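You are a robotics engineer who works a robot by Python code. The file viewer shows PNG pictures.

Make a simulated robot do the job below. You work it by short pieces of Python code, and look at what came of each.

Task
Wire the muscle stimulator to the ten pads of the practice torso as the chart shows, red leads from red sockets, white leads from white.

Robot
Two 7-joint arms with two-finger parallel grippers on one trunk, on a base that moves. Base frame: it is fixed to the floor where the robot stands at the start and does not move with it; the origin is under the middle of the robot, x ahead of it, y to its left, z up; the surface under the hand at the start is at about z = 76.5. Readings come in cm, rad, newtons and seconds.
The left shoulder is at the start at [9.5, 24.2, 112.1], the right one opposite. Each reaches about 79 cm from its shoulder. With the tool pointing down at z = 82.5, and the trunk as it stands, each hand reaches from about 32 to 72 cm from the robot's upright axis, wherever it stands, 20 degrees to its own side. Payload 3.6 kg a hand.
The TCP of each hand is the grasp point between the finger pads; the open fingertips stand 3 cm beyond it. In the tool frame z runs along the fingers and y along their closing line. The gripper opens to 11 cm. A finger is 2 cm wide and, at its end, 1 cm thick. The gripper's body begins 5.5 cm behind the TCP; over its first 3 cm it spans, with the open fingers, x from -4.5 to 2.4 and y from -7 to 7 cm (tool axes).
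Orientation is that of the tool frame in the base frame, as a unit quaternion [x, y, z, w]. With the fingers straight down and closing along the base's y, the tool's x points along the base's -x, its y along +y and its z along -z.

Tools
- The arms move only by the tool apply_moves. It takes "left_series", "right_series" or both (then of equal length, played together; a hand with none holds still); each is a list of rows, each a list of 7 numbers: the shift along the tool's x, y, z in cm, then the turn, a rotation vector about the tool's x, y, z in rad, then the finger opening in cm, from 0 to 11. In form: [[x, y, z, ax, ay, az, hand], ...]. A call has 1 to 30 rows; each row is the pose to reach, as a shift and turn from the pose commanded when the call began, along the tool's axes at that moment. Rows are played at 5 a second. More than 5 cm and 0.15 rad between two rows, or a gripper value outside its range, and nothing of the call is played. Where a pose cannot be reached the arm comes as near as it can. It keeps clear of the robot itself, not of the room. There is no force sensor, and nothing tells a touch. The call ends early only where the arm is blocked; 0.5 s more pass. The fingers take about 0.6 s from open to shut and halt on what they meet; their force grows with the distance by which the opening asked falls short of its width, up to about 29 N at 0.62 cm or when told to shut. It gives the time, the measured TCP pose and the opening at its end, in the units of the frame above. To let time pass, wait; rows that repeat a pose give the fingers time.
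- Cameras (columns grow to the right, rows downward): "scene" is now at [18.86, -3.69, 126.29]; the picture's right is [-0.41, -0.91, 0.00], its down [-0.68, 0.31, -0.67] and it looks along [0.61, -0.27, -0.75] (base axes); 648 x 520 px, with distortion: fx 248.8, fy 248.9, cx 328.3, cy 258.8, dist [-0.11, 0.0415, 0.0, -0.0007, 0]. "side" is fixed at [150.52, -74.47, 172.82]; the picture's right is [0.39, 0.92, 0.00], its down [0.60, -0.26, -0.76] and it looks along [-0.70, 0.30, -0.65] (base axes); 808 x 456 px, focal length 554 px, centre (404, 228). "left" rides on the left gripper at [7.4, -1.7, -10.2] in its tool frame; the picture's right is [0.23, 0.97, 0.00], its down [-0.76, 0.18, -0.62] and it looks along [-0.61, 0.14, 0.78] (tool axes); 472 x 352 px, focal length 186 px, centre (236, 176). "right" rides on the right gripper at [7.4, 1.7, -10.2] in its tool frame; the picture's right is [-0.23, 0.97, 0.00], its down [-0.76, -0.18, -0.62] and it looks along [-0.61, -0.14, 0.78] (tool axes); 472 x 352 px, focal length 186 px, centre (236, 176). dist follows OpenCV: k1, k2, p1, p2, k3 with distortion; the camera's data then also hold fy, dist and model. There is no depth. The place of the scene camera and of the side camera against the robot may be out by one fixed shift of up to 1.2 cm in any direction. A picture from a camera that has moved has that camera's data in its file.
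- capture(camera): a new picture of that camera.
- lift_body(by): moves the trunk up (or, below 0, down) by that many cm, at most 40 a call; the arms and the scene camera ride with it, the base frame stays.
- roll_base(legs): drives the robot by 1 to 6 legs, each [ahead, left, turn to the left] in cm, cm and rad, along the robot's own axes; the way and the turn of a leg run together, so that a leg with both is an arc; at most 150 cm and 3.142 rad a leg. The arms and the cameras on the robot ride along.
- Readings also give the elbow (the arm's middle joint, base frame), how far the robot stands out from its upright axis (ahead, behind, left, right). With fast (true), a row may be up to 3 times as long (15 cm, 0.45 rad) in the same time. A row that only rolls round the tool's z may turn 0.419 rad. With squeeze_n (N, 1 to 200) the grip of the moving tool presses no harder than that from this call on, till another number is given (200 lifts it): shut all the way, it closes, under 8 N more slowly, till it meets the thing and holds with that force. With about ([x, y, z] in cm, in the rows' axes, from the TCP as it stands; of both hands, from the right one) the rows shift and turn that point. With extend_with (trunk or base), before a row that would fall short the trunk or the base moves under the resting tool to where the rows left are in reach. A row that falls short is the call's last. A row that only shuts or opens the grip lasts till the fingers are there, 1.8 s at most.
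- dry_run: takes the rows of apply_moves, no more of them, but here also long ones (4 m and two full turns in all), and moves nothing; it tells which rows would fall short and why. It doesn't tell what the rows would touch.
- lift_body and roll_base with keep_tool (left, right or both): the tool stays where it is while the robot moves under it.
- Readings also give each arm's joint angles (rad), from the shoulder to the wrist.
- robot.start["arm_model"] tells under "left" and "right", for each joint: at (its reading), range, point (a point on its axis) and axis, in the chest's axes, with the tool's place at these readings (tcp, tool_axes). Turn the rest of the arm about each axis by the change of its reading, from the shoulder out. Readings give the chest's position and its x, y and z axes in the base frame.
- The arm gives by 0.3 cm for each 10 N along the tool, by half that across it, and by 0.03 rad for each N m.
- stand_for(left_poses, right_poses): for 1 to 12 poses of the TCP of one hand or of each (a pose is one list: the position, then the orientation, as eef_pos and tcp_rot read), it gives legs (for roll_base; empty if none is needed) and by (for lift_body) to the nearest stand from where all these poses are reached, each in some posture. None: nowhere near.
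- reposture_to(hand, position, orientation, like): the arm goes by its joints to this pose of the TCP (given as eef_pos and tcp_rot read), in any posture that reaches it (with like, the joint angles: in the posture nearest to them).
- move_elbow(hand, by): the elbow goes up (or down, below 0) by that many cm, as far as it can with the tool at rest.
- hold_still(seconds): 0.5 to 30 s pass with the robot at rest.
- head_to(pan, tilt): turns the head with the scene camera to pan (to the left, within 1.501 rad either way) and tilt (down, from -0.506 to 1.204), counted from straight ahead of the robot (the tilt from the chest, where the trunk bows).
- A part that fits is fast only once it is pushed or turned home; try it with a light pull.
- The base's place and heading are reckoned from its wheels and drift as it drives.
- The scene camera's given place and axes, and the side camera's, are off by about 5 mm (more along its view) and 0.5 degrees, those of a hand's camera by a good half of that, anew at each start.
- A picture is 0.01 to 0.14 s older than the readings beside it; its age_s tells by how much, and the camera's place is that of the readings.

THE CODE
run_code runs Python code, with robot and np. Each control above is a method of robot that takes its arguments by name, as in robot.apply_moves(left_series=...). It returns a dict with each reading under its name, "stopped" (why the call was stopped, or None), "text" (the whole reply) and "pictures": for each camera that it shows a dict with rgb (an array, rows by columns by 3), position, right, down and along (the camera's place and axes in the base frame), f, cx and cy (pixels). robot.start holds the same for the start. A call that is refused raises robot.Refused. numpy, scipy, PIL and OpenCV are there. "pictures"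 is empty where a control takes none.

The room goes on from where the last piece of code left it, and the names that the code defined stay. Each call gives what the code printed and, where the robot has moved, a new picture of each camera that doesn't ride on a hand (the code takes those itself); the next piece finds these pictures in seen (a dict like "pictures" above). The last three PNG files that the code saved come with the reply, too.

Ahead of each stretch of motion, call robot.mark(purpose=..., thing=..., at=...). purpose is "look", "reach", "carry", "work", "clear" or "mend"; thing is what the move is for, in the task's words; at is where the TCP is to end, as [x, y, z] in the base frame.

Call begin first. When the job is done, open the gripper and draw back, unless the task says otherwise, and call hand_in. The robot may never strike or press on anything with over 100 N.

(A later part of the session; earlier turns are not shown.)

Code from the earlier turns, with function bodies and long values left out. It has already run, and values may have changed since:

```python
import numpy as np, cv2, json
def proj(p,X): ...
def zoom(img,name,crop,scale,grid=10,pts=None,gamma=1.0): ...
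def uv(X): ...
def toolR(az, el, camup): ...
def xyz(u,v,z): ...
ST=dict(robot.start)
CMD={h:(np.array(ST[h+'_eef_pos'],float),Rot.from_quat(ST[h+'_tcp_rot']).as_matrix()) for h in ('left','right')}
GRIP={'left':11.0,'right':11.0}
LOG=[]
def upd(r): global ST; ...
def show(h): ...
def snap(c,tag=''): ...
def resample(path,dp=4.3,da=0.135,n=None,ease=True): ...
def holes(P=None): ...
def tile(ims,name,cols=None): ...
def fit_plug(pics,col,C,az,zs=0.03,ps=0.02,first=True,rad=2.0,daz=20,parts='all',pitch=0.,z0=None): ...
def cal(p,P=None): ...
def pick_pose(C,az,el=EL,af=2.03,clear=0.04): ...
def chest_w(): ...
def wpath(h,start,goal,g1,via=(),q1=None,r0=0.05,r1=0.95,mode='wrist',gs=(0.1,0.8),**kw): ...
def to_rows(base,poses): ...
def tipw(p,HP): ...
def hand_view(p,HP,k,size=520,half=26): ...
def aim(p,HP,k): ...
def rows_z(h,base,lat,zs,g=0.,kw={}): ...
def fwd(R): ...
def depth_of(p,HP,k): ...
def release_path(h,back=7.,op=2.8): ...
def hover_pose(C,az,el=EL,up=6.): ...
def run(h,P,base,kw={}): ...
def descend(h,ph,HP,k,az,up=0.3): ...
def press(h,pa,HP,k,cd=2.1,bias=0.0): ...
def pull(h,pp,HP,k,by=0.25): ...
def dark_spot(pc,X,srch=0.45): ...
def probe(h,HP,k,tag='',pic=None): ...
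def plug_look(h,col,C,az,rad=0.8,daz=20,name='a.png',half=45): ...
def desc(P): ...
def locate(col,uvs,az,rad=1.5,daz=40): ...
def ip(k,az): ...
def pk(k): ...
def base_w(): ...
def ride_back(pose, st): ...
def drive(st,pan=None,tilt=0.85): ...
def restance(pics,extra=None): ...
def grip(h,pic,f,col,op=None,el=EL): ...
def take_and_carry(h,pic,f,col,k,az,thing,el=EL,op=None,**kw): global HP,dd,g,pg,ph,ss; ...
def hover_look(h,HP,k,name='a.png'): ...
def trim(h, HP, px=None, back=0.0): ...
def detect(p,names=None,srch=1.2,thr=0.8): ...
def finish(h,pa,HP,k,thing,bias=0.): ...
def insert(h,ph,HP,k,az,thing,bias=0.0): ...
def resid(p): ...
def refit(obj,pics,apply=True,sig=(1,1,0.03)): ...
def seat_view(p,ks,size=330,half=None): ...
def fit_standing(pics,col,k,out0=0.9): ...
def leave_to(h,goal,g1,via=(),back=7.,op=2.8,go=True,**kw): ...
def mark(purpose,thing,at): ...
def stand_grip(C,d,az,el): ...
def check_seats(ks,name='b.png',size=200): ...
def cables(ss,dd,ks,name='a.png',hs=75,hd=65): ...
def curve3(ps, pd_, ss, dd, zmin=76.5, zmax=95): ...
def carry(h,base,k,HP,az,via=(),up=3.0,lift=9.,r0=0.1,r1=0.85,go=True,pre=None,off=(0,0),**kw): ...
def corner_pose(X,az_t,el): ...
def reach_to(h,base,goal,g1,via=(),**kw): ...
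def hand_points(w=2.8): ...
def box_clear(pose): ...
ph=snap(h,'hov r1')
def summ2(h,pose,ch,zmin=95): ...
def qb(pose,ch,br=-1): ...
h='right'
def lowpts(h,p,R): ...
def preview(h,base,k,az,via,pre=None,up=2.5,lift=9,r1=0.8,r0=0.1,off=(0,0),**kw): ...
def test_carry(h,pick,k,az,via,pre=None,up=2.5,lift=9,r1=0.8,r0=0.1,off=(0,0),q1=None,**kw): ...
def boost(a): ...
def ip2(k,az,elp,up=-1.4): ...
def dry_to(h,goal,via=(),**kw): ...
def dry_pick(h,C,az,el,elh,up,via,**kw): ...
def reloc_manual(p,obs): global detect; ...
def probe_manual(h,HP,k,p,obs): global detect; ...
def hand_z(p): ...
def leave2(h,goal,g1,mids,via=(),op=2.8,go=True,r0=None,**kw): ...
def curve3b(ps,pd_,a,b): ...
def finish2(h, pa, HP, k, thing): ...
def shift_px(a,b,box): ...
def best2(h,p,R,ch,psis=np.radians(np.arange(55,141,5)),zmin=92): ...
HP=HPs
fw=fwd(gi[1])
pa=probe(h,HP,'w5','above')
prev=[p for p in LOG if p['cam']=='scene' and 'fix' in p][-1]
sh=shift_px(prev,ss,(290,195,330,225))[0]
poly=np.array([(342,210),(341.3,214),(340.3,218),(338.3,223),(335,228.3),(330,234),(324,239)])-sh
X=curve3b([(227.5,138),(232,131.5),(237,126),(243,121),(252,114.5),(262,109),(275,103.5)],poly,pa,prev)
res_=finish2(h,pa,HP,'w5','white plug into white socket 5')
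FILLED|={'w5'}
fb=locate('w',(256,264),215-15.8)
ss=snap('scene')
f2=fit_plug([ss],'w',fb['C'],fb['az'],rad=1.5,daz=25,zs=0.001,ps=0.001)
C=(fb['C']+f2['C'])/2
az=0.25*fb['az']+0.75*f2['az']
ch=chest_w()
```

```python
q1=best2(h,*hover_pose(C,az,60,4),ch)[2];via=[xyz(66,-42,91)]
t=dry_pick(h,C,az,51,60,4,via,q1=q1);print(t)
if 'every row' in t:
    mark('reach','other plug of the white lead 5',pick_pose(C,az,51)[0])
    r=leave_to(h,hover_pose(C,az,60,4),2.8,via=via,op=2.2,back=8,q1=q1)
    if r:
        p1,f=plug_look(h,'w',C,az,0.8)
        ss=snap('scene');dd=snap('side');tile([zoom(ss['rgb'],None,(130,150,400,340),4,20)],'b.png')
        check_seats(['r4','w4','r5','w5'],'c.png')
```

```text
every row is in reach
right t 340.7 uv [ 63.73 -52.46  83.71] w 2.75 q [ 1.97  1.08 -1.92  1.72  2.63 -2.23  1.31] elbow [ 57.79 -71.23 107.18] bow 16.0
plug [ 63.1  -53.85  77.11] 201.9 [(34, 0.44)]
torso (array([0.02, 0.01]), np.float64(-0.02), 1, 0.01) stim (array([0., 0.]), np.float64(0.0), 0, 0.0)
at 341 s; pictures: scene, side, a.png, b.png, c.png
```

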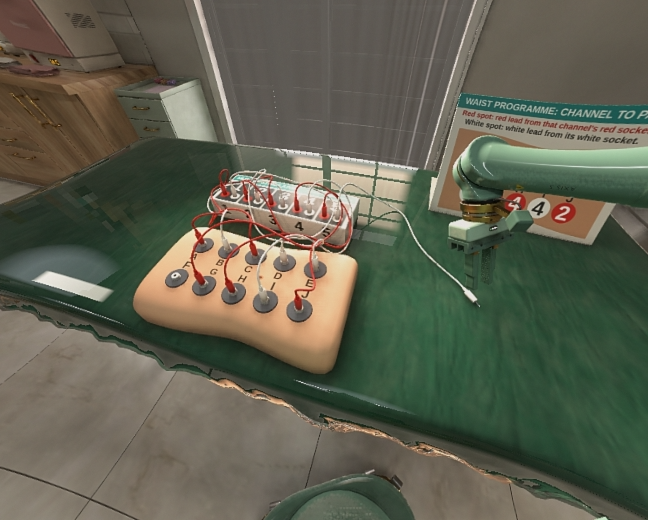

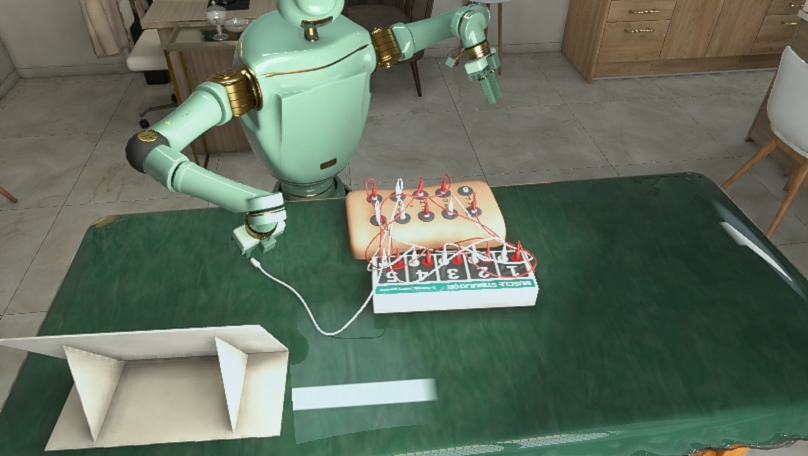

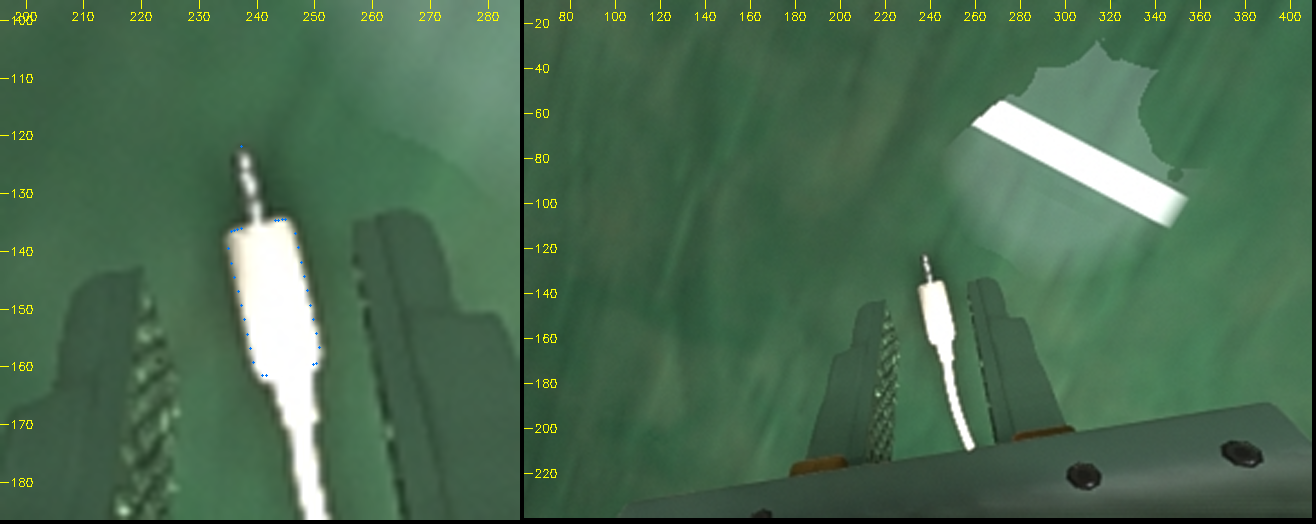

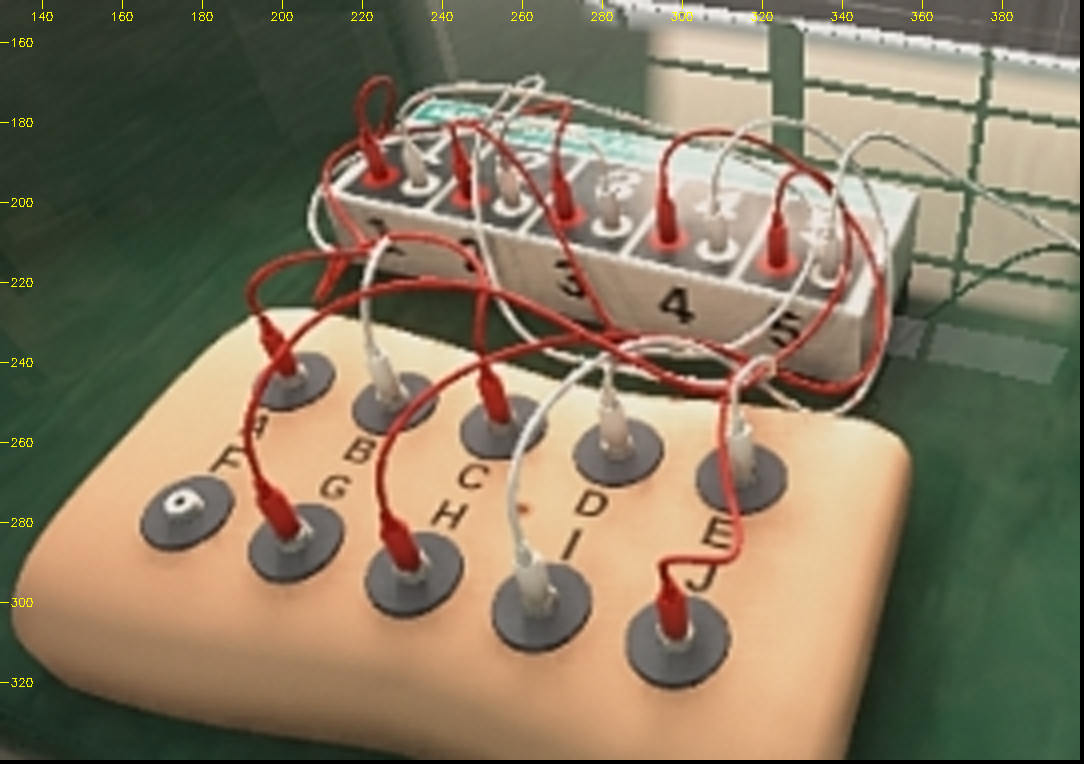

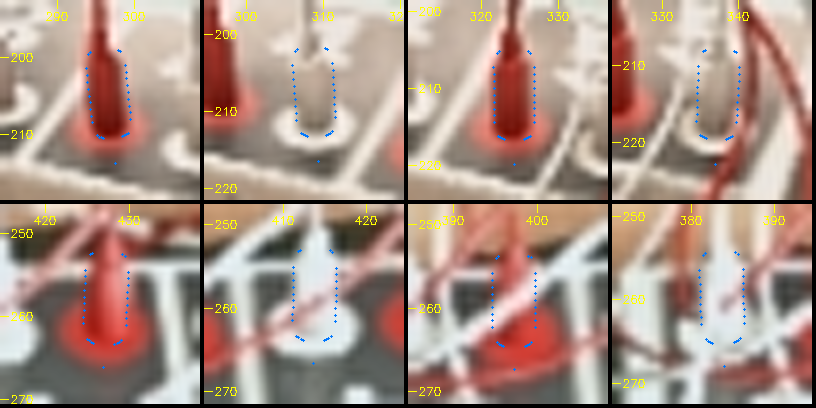

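```python
HPs=HP;e=np.radians(51);HP=dict(HPs);HP['d']=np.array([np.sin(e),0,np.cos(e)]);HP['C']=np.array([-0.1,0,2.96]);HP['tip']=HP['C']+2.7*HP['d']
via=[xyz(62,-43,97),xyz(58.5,-26,108),xyz(52,-7,106)]
test_carry(h,pick_pose(f['C'],f['az'],51),'F',48,via,pre=[(0.3,-0.3,5.5)],lift=3,r0=0.0,r1=0.72)
HP=HPs
```

```text
goal psi 100 margin 0.2 [ 1.9  -0.2  -1.75  1.51  1.19 -1.57  2.07] elbow [ 51. -35. 107.]
20 rows
[ 64. -52.  82.] tip [ 61. -55.  79.] body low [ 65. -42.  83.] z [-0.43 -0.4  -0.81] x [-0.65 -0.48  0.59]
[ 63. -46.  93.] tip [ 61. -49.  88.] body low [ 62. -36.  95.] z [-0.09 -0.38 -0.92] x [-0.78 -0.55  0.31]
[ 61. -37. 101.] tip [ 61. -39.  96.] body low [ 53. -32. 104.] z [ 0.24 -0.21 -0.95] x [-0.78 -0.63 -0.06]
[ 58. -26. 107.] tip [ 60. -27. 102.] body low [ 50. -23. 109.] z [ 0.47  0.09 -0.88] x [-0.65 -0.63 -0.42]
[ 55. -15. 107.] tip [ 57. -13. 102.] body low [ 45. -21. 108.] z [ 0.54  0.44 -0.72] x [-0.48 -0.53 -0.69]
[ 50.  -5. 103.] tip [52. -2. 98.] body low [ 40. -14. 102.] z [ 0.52  0.58 -0.63] x [-0.42 -0.47 -0.78]
[46.  0. 92.] tip [48.  2. 88.] body low [36. -9. 91.] z [ 0.52  0.58 -0.63] x [-0.42 -0.47 -0.78]
[46.  0. 90.] tip [48.  3. 86.] body low [36. -9. 90.] z [ 0.52  0.58 -0.63] x [-0.42 -0.47 -0.78]
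every row is in reach
at 341 s; pictures: scene, side
```

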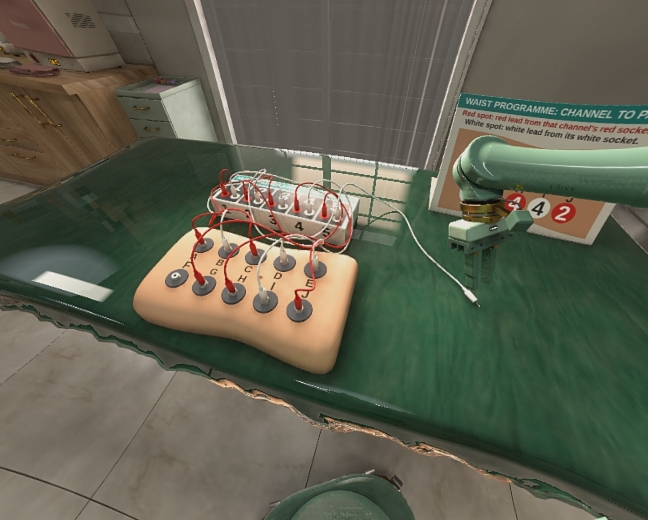

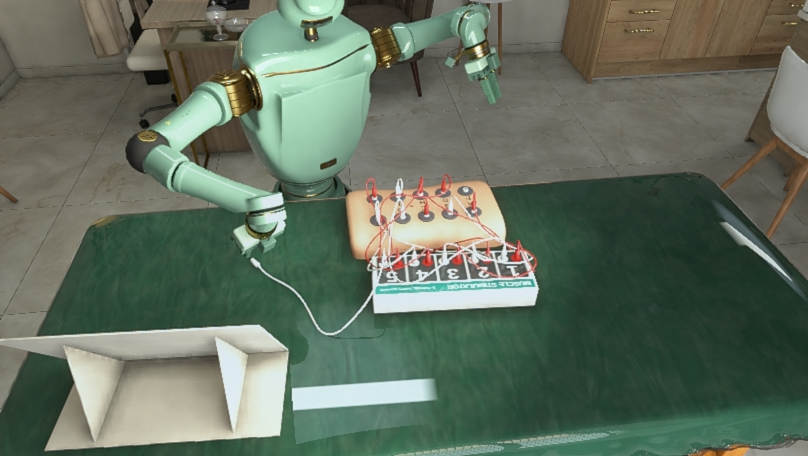

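```python
ok=take_and_carry(h,p1,f,'w','F',48,'white lead 5 to pad F',el=51,via=via,pre=[(0.3,-0.3,5.5)],lift=3,r0=0.0,r1=0.72,up=2.5)
```

```text
w 1.06 tool-cmd [-0.01 -0.06  0.18] C [-0.21 -0.02  3.13] d [0.775, 0.008, 0.632] tip [1.88 0.   4.83] [(24, 0.33)] moved [-0.02 -0.09 -0.01]
goal psi 100 margin 0.21 [ 1.91 -0.2  -1.74  1.52  1.2  -1.58  2.07] elbow [ 51. -35. 107.]
right t 346.8 uv [45.37  0.19 90.32] w 1.06 q [ 1.89 -0.18 -1.72  1.54  1.19 -1.61  2.07] elbow [ 51.23 -34.66 106.64] bow 16.3
relocal right 1 fix [-0.066, 0.086, -0.041, 0.0, 0.001, 0.001] rms 0.11
hole-tip: ahead 0.15 left 0.16 down 2.45 axis tilt deg [ 0.1 -0.1]
side offs [ 0.08 -0.07 -0.23  0.11 -0.03] widths [1.07 1.2  1.4  0.79 1.11]
at 347 s; pictures: scene, side, a.png
```

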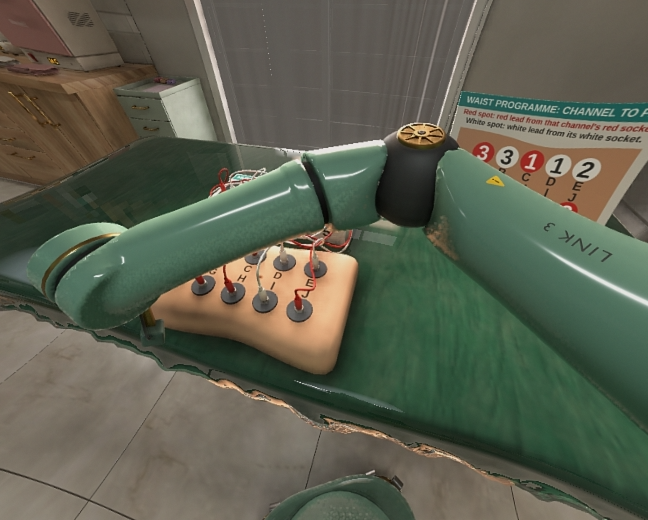

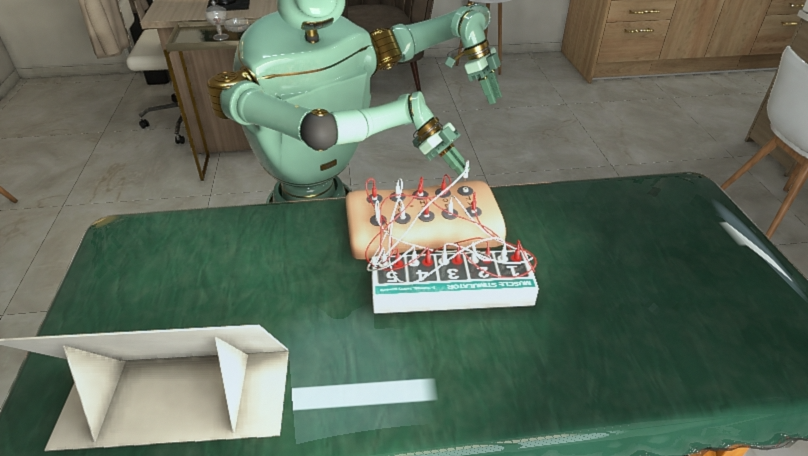

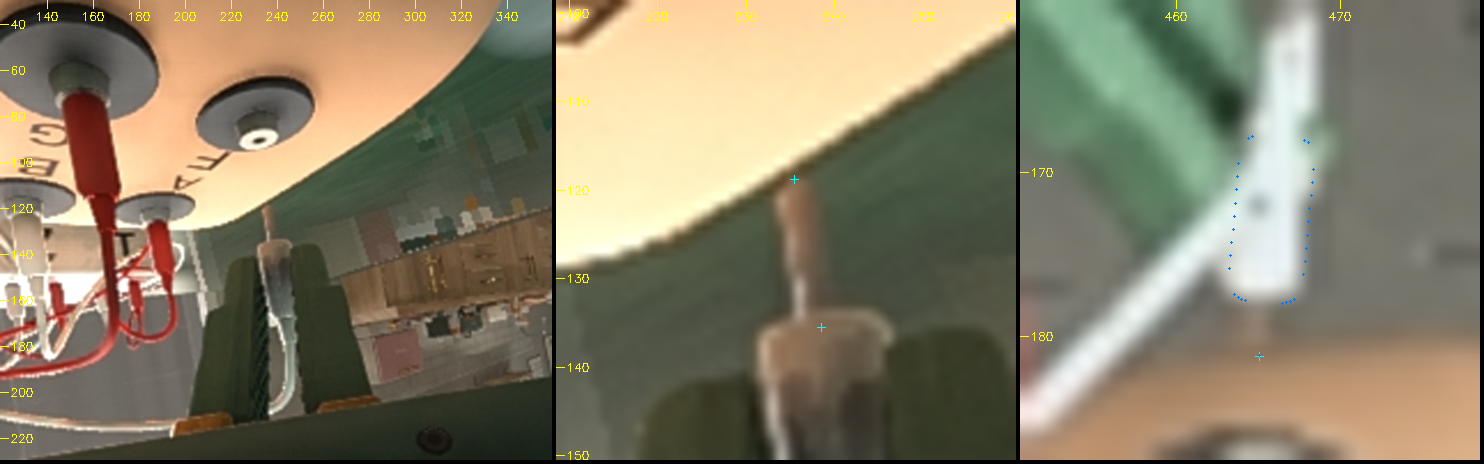

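```python
trim(h,HP,(235.3,118.9))
pa=descend(h,ph,HP,'F',48);res_=finish2(h,pa,HP,'F','white plug into pad F');show(h)
if len(res_)==3: print(shift_px(res_[1],res_[2],(212,104,262,130)))
```

```text
trim [-0.01 -0.01 -0.  ]
above  t 347.9 depth -0.15 cmd-depth -0.30 ahead -0.18 left -0.04 tilt 0.10 -0.08 ['F'] [ 0.04 -0.06]
no holes in 292
press  t 349.5 depth 1.47 cmd-depth 2.05 ahead -0.19 left 0.09 tilt 1.15 -0.36 [] 
depth by the arm 1.49
no holes in 293
pull   t 350.2 depth 1.43 cmd-depth 1.30 ahead -0.21 left 0.08 tilt 0.05 -0.30 [] 
after pull 1.4
right t 350.2 uv [45.32  0.7  86.41] w 1.06 q [ 1.82 -0.2  -1.78  1.5   1.1  -1.57  2.09] elbow [ 50.45 -34.24 104.18] bow 16.3
(array([-0.04, -0.32], dtype=float32), 0.972)
at 350 s; pictures: scene, side, a.png
```

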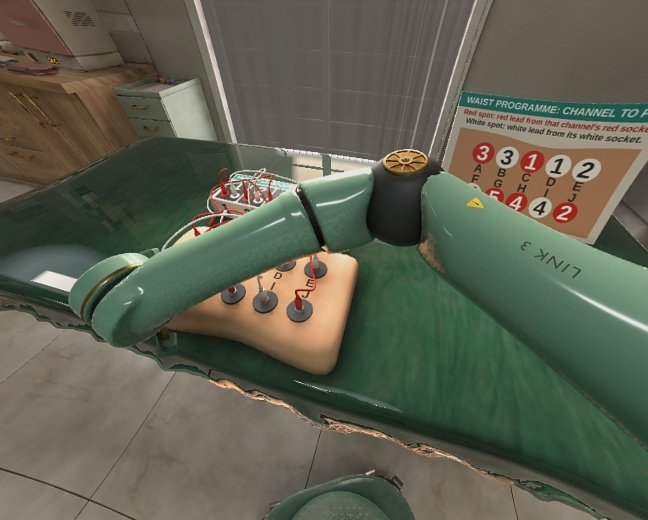

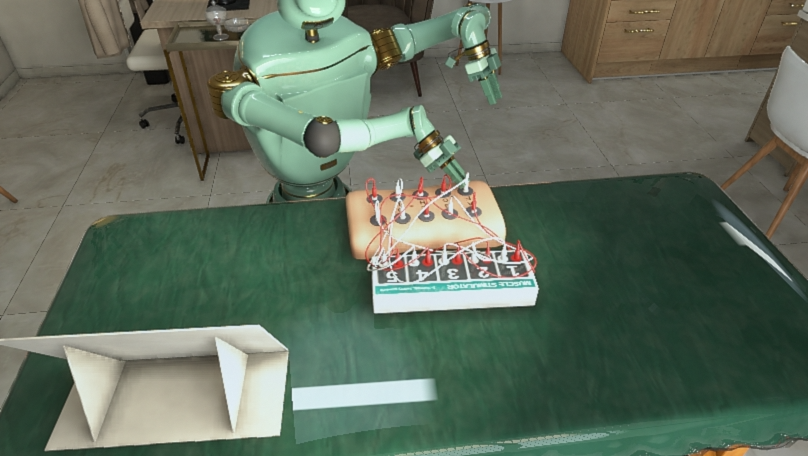

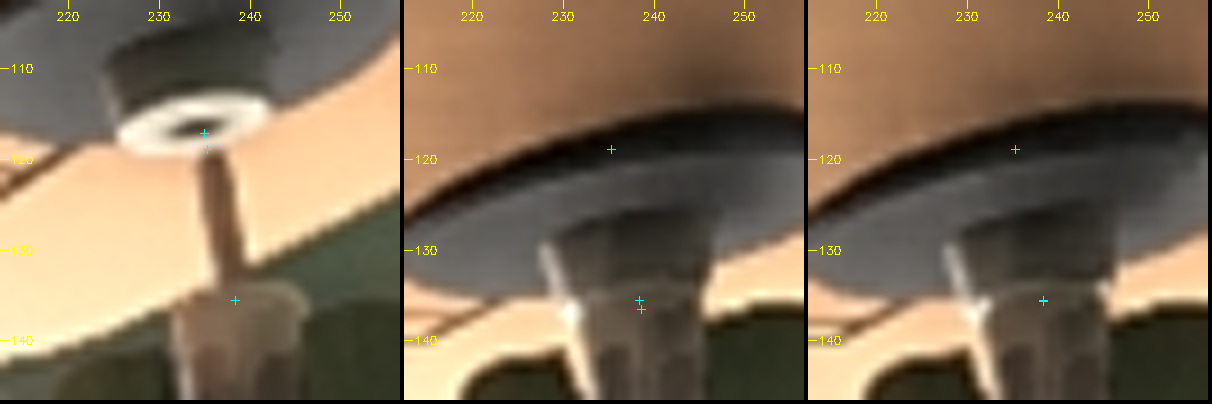

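```python
FILLED|={'F'};ch=chest_w()
for a_,el in[(50,55),(60,55),(50,65),(70,60)]:
    g_=(xyz(56,-52,101),toolR(a_-15.8,el,False));t=best2(h,*g_,ch);print(a_,el,None if t is None else (t[0],round(t[1],2),t[2],uv(t[3]).round(0)))
p=snap(h);dd=snap('side')
tile([zoom(p['rgb'],None,(60,60,400,280),2.3,20),zoom(dd['rgb'],None,(380,120,500,230),4.6,20)],'a.png')
```

```text
50 55 None
60 55 None
50 65 None
70 60 (100, np.float64(0.06), array([ 1.06,  2.05, -0.47,  2.46,  2.45, -1.19,  0.21]), array([ 38., -86., 117.]))
at 350 s; pictures: a.png
```

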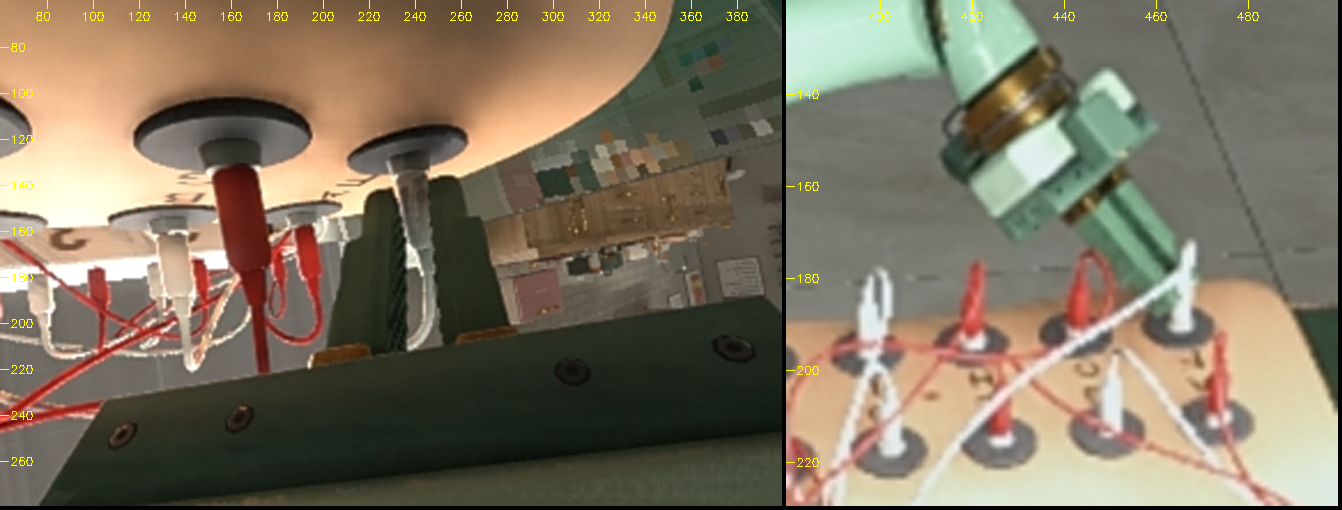

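```python
for pos in[(62,-50,98),(64,-48,99)]:
  for a_,el in[(40,60),(55,60),(40,75),(60,75)]:
    g_=(xyz(*pos),toolR(a_-15.8,el,False));t=best2(h,*g_,ch);print(pos,a_,el,None if t is None else (t[0],round(t[1],2),t[2],uv(t[3]).round(0)))
goal=(xyz(64,-48,99),toolR(50-15.8,68,False));q1=best2(h,*goal,ch)[2]
base=CMD[h];p,R=base;mid=p-8*R[:,2];via=[xyz(45,-14,100),xyz(56,-33,101)]
L=np.linalg.norm(np.diff(np.array([p,mid,*via,goal[0]]),axis=0),axis=1).sum()
path=wpath(h,(p,R,2.8),goal,9.,via=[mid,*via],r0=7.2/L,r1=0.95,gs=(0.4,0.9),q1=q1);P=resample(path);print(len(P))
for p_,R_,g_ in P:
    a,b,c=lowpts(h,p_,R_);print(uv(p_).round(0),'ftip',uv(p_+3*R_[:,2]).round(0),'body low',uv(c).round(0),round(g_,1))
print(robot.dry_run(right_series=to_rows(base,P))['text'])
```

```text
(62, -50, 98) 40 60 (100, np.float64(0.07), array([ 0.6 ,  1.88, -0.09,  2.44,  1.96, -1.28,  1.08]), array([ 45., -83., 115.]))
(62, -50, 98) 55 60 (100, np.float64(0.14), array([ 0.71,  1.89, -0.23,  2.38,  2.09, -1.18,  0.64]), array([ 44., -84., 115.]))
(62, -50, 98) 40 75 (100, np.float64(0.23), array([ 0.1 ,  1.89,  0.43,  2.28,  2.27, -1.59,  1.13]), array([ 49., -81., 116.]))
(62, -50, 98) 60 75 (100, np.float64(0.27), array([ 0.17,  1.89,  0.34,  2.24,  2.34, -1.53,  0.68]), array([ 48., -81., 116.]))
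(64, -48, 99) 40 60 (100, np.float64(0.16), array([ 0.26,  1.87,  0.26,  2.35,  1.98, -1.31,  1.1 ]), array([ 48., -82., 116.]))
(64, -48, 99) 55 60 (100, np.float64(0.22), array([ 0.38,  1.87,  0.11,  2.29,  2.1 , -1.21,  0.67]), array([ 47., -82., 116.]))
(64, -48, 99) 40 75 (105, np.float64(0.33), array([-0.03,  1.99,  0.53,  2.18,  2.29, -1.52,  1.08]), array([ 50., -78., 118.]))
(64, -48, 99) 60 75 (105, np.float64(0.37), array([ 0.01,  1.98,  0.47,  2.14,  2.37, -1.47,  0.63]), array([ 50., -79., 118.]))
15
[45. -1. 88.] ftip [46.  0. 86.] body low [ 34. -10.  88.] 2.8
[43. -4. 91.] ftip [44. -2. 89.] body low [ 32. -13.  90.] 2.8
[43. -7. 94.] ftip [44. -5. 92.] body low [ 32. -16.  94.] 2.8
[ 44. -10.  96.] ftip [45. -9. 94.] body low [ 34. -17.  97.] 2.8
[ 45. -13.  99.] ftip [ 46. -12.  97.] body low [ 36. -20. 101.] 2.8
[ 47. -17. 100.] ftip [ 48. -16.  98.] body low [ 38. -15. 102.] 2.9
[ 49. -21. 100.] ftip [ 50. -20.  98.] body low [ 40. -19. 102.] 3.8
[ 51. -24. 101.] ftip [ 52. -23.  98.] body low [ 42. -23. 103.] 4.6
[ 53. -28. 101.] ftip [ 54. -27.  98.] body low [ 44. -26. 103.] 5.5
[ 55. -32. 101.] ftip [ 56. -31.  98.] body low [ 47. -30. 104.] 6.4
[ 57. -35. 101.] ftip [ 58. -35.  98.] body low [ 49. -34. 104.] 7.3
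[ 59. -39. 100.] ftip [ 60. -38.  97.] body low [ 51. -37. 104.] 8.1
[ 61. -43. 100.] ftip [ 62. -42.  97.] body low [ 53. -41. 104.] 9.0
[ 63. -47.  99.] ftip [ 64. -46.  96.] body low [ 55. -45. 103.] 9.0
[ 64. -48.  99.] ftip [ 65. -47.  96.] body low [ 56. -47. 103.] 9.0
every row is in reach
at 350 s; pictures: scene, side
```

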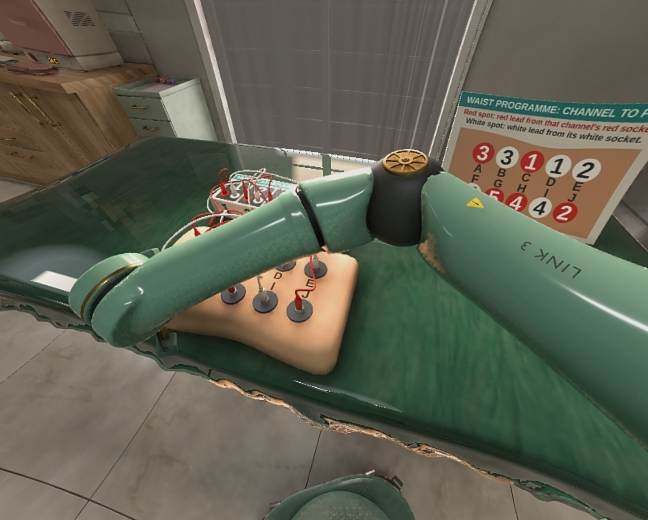

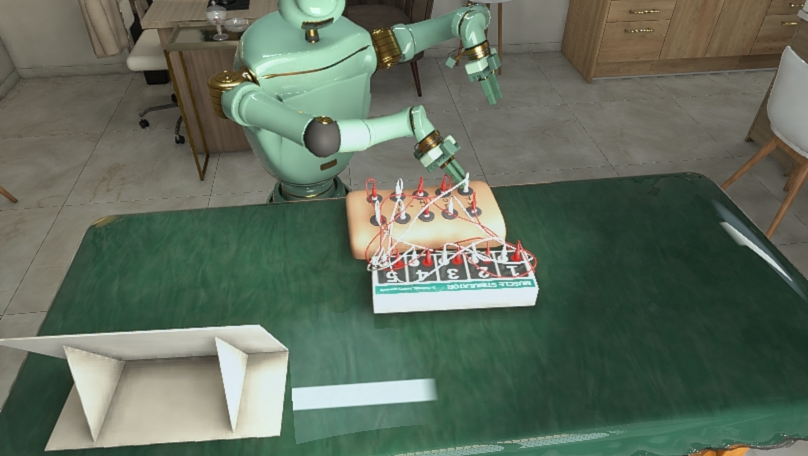

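```python
mark('clear','right hand away from the wired torso',goal[0])
upd(robot.apply_moves(right_series=[[0,0,0,0,0,0,2.8]]));print(ST['right_width'])
if ST['right_width']>2.4:
    r=upd(robot.apply_moves(right_series=to_rows(base,P),left_series=[[0,0,0,0,0,0,g_] for _,_,g_ in P]));CMD[h]=P[-1][:2];GRIP[h]=9.
    show('right');show('left')
    ss=snap('scene');dd=snap('side')
    # the holes are all filled now: carry the last good correction over by the picture's shift
    ref=[p for p in LOG if p['cam']=='scene' and 'fix' in p and p['stance']==5][0]
    print('shift',shift_px(ref,ss,(130,290,350,380)),shift_px(ref,ss,(430,90,560,215)))
    pads=list('ABCDEFGHIJ');socks=[c+str(i) for i in range(1,6) for c in 'rw']
    tile(seat_view(ss,pads[:5],size=240,half=13)+seat_view(dd,pads[:5],size=240,half=12)+seat_view(ss,pads[5:],size=240,half=13)+seat_view(dd,pads[5:],size=240,half=12),'a.png',5)
    tile(seat_view(ss,socks[:5],size=240,half=12)+seat_view(dd,socks[:5],size=240,half=12)+seat_view(ss,socks[5:],size=240,half=12)+seat_view(dd,socks[5:],size=240,half=12),'b.png',5)
    tile([zoom(ss['rgb'],None,(130,160,370,340),3.4,20),zoom(dd['rgb'],None,(340,165,545,320),3.95,20)],'c.png')
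```

```text
2.85
right t 354.9 uv [ 63.48 -47.31  98.92] w 9.0 q [ 1.96  1.4  -1.28  2.23  2.24 -1.86  1.1 ] elbow [ 52.03 -79.49 107.42] bow 16.3
left t 354.9 uv [ 27.12  12.82 101.56] w 9.04 q [ 2.55  1.41 -1.81  2.29  2.18 -2.06  1.91] elbow [ -4.89  13.68 110.3 ] bow 16.3
Traceback (most recent call last):
  File "code181", line 9, in <module>
    print('shift',shift_px(ref,ss,(130,290,350,380)),shift_px(ref,ss,(430,90,560,215)))
                                                     ~~~~~~~~^^^^^^^^^^^^^^^^^^^^^^^^^
  File "code161", line 3, in shift_px
    W=np.eye(2,3,dtype=np.float32);cc,W=cv2.findTransformECC(A,B,W,cv2.MOTION_TRANSLATION,(3,200,1e-6),None,1);return W[:,2].round(2),round(cc,3)
                                        ~~~~~~~~~~~~~~~~~~~~^^^^^^^^^^^^^^^^^^^^^^^^^^^^^^^^^^^^^^^^^^^^^^^^^^
cv2.error: OpenCV(4.12.0) /io/opencv/modules/video/src/ecc.cpp:589: error: (-7:Iterations do not converge) The algorithm stopped before its convergence. The correlation is going to be minimized. Images may be uncorrelated or non-overlapped in function 'findTransformECC'
at 355 s; pictures: scene, side
```

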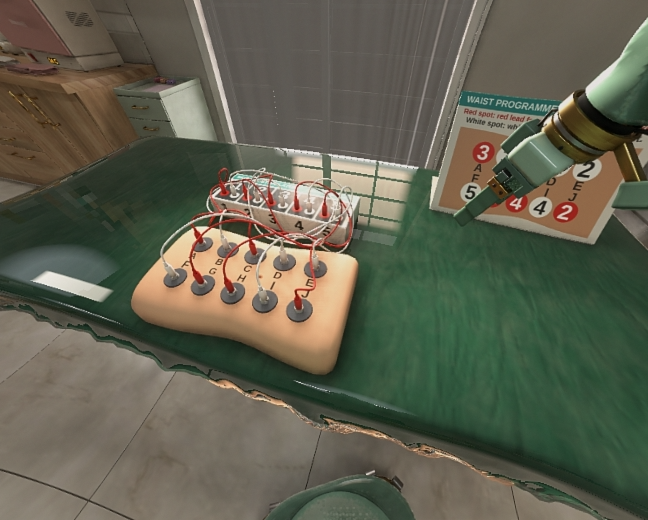

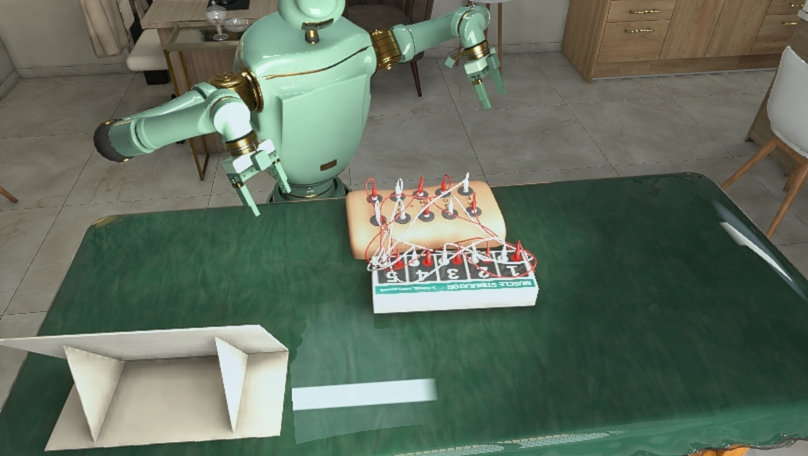

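```python
pads=list('ABCDEFGHIJ');socks=[c+str(i) for i in range(1,6) for c in 'rw']
tile(seat_view(ss,pads[:5],size=240,half=13)+seat_view(dd,pads[:5],size=240,half=12)+seat_view(ss,pads[5:],size=240,half=13)+seat_view(dd,pads[5:],size=240,half=12),'a.png',5)
tile(seat_view(ss,socks[:5],size=240,half=12)+seat_view(dd,socks[:5],size=240,half=12)+seat_view(ss,socks[5:],size=240,half=12)+seat_view(dd,socks[5:],size=240,half=12),'b.png',5)
tile([zoom(ss['rgb'],None,(130,160,370,340),3.4,20),zoom(dd['rgb'],None,(340,165,545,320),3.95,20)],'c.png')
s0=[p for p in LOG if p['cam']=='side'][0]
for nm,box in dict(torso_right_end=(340,185,366,262),stimulator=(368,288,542,318),chart=(40,330,295,450)).items():
    try: print(nm,shift_px(s0,dd,box))
    except Exception as e: print(nm,'no match')
```

```text
torso_right_end (array([ 0.74, -0.74], dtype=float32), 0.971)
stimulator (array([-0.03, -0.03], dtype=float32), 0.999)
chart (array([0.01, 0.  ], dtype=float32), 0.998)
at 355 s; pictures: a.png, b.png, c.png
```

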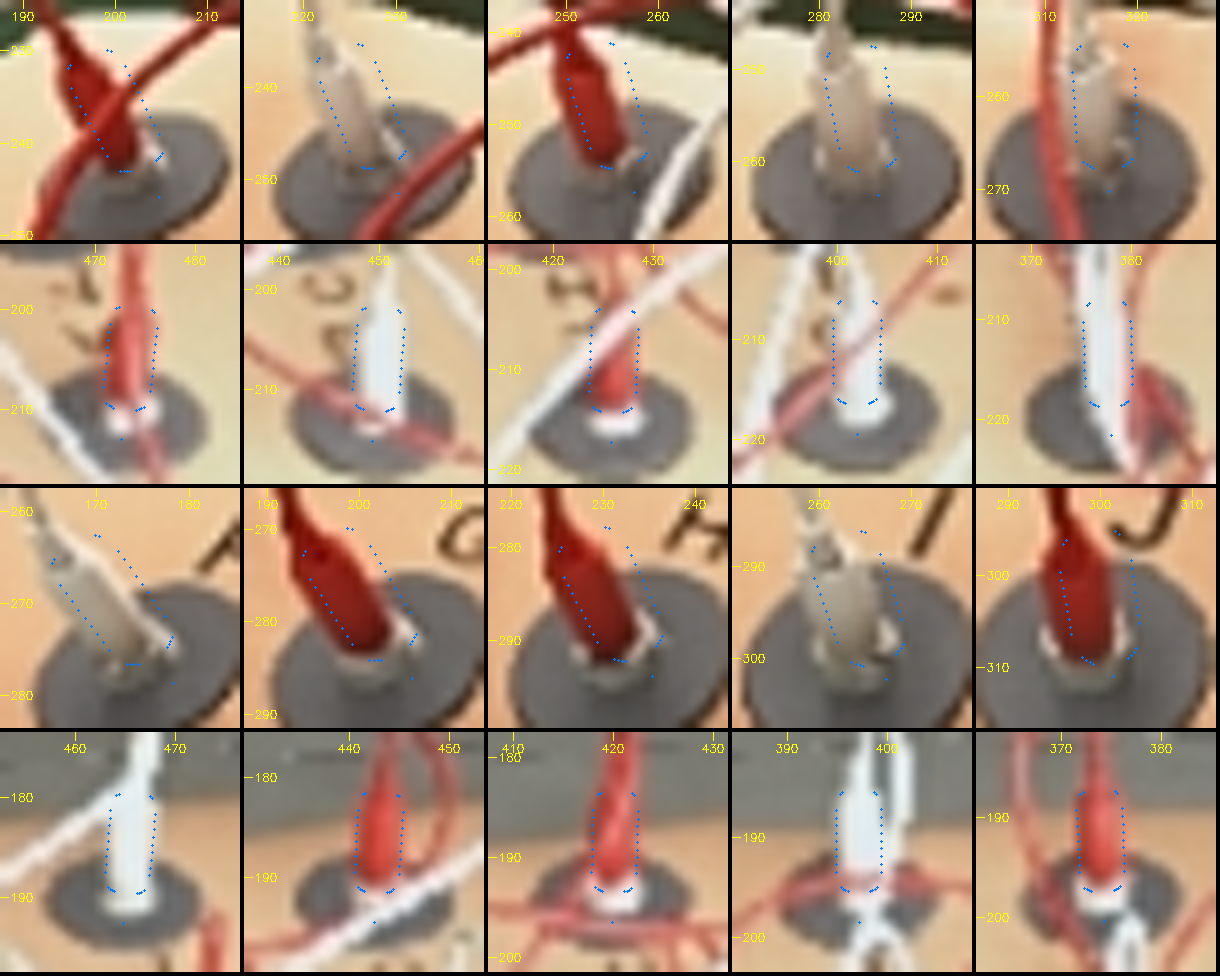

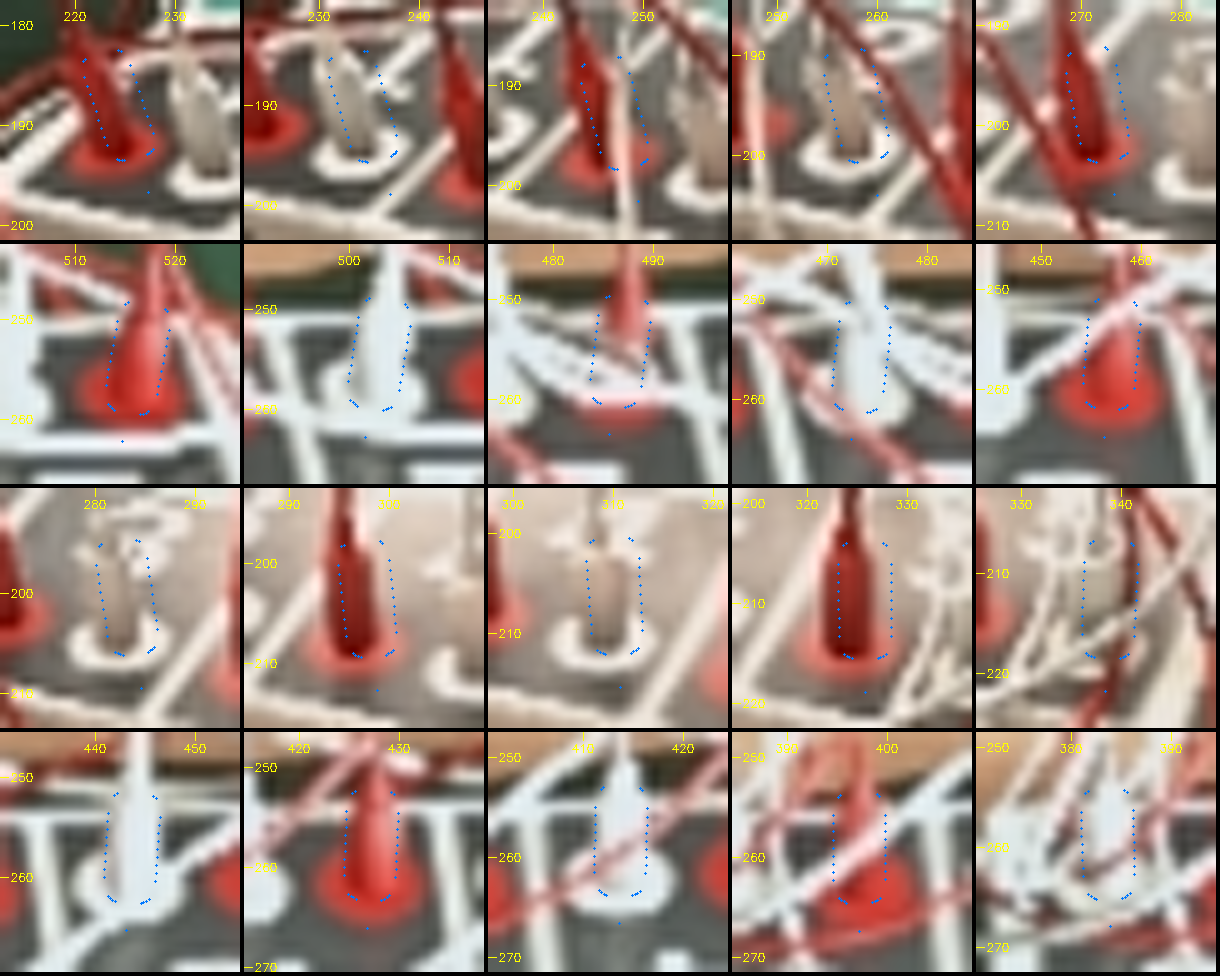

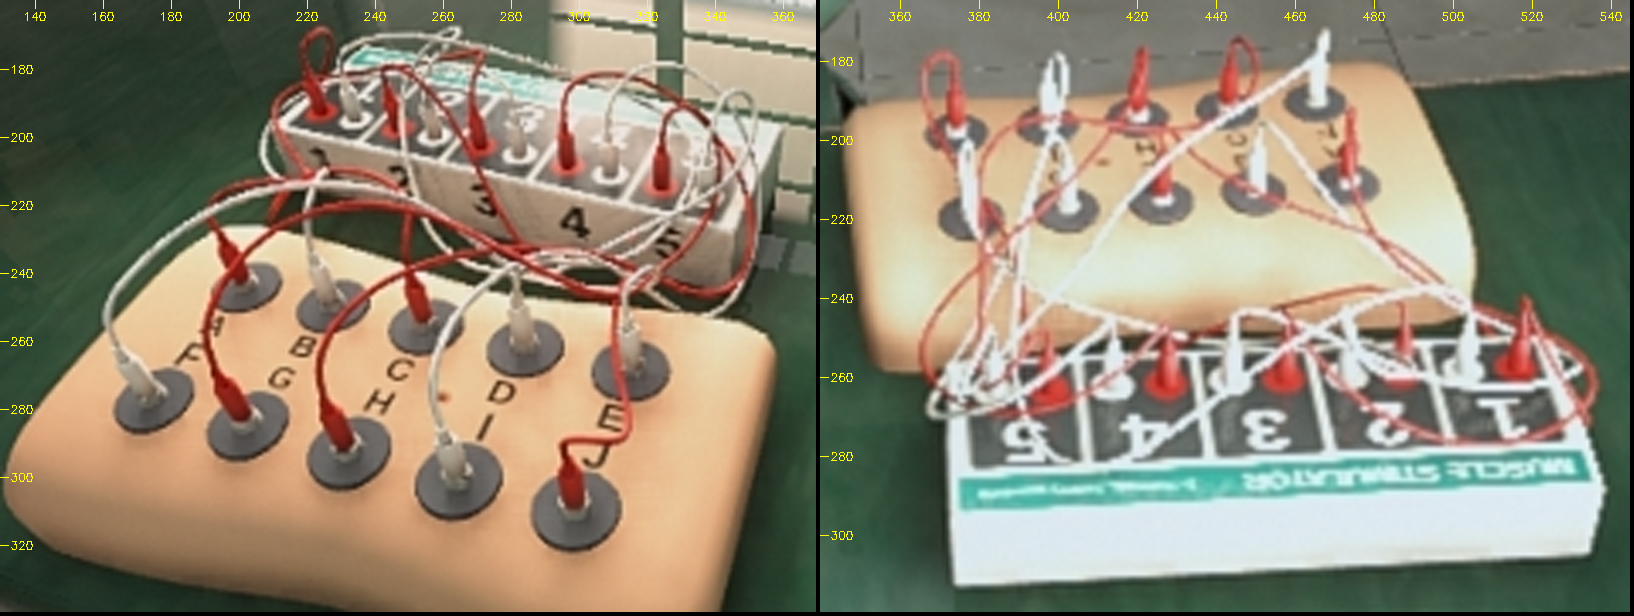

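```python
sc=[p for p in LOG if p['cam']=='scene' and 279<p['id']<288];sd=[p for p in LOG if p['cam']=='side' and 279<p['id']<288]
print([p['id'] for p in sc],[p['id'] for p in sd])
s1=sc[-1];print('shift',shift_px(s1,ss,(290,192,330,222)))
pr=snap('right')
tile([zoom(s1['rgb'],None,(316,190,352,228),12,10),zoom(ss['rgb'],None,(316,190,352,228),12,10),zoom(pr['rgb'],None,(0,0,472,352),1.3,40)],'a.png')
```

```text
[281, 283, 285] [280, 284, 286]
shift (array([ 0.12, -0.9 ], dtype=float32), 0.98)
at 355 s; pictures: a.png
```

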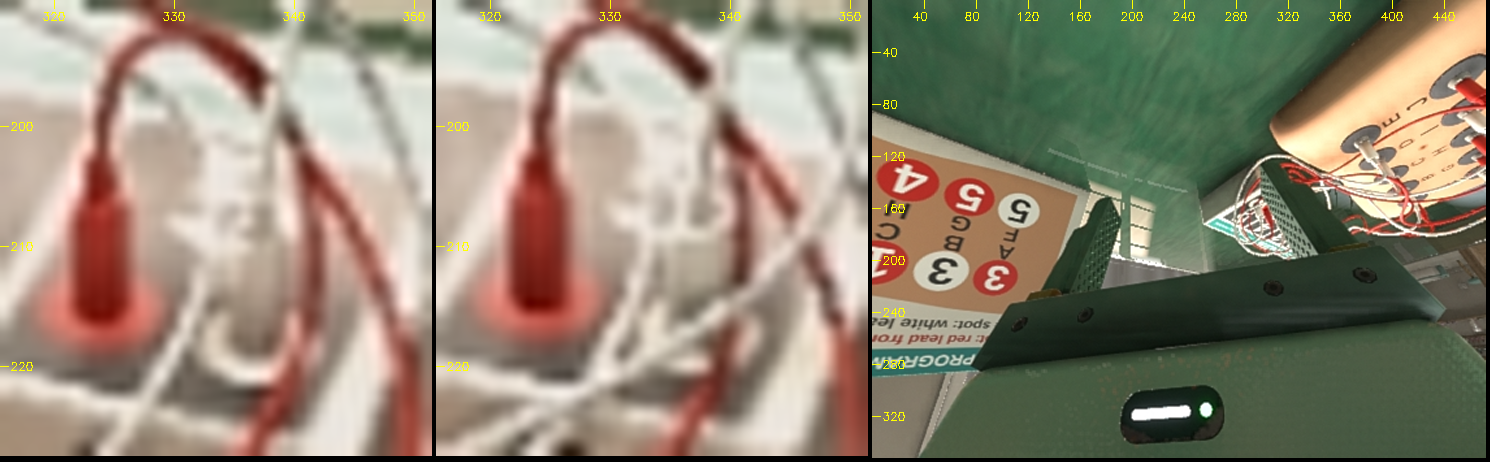

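Request:
hand_in()

```text
Handed in.
```

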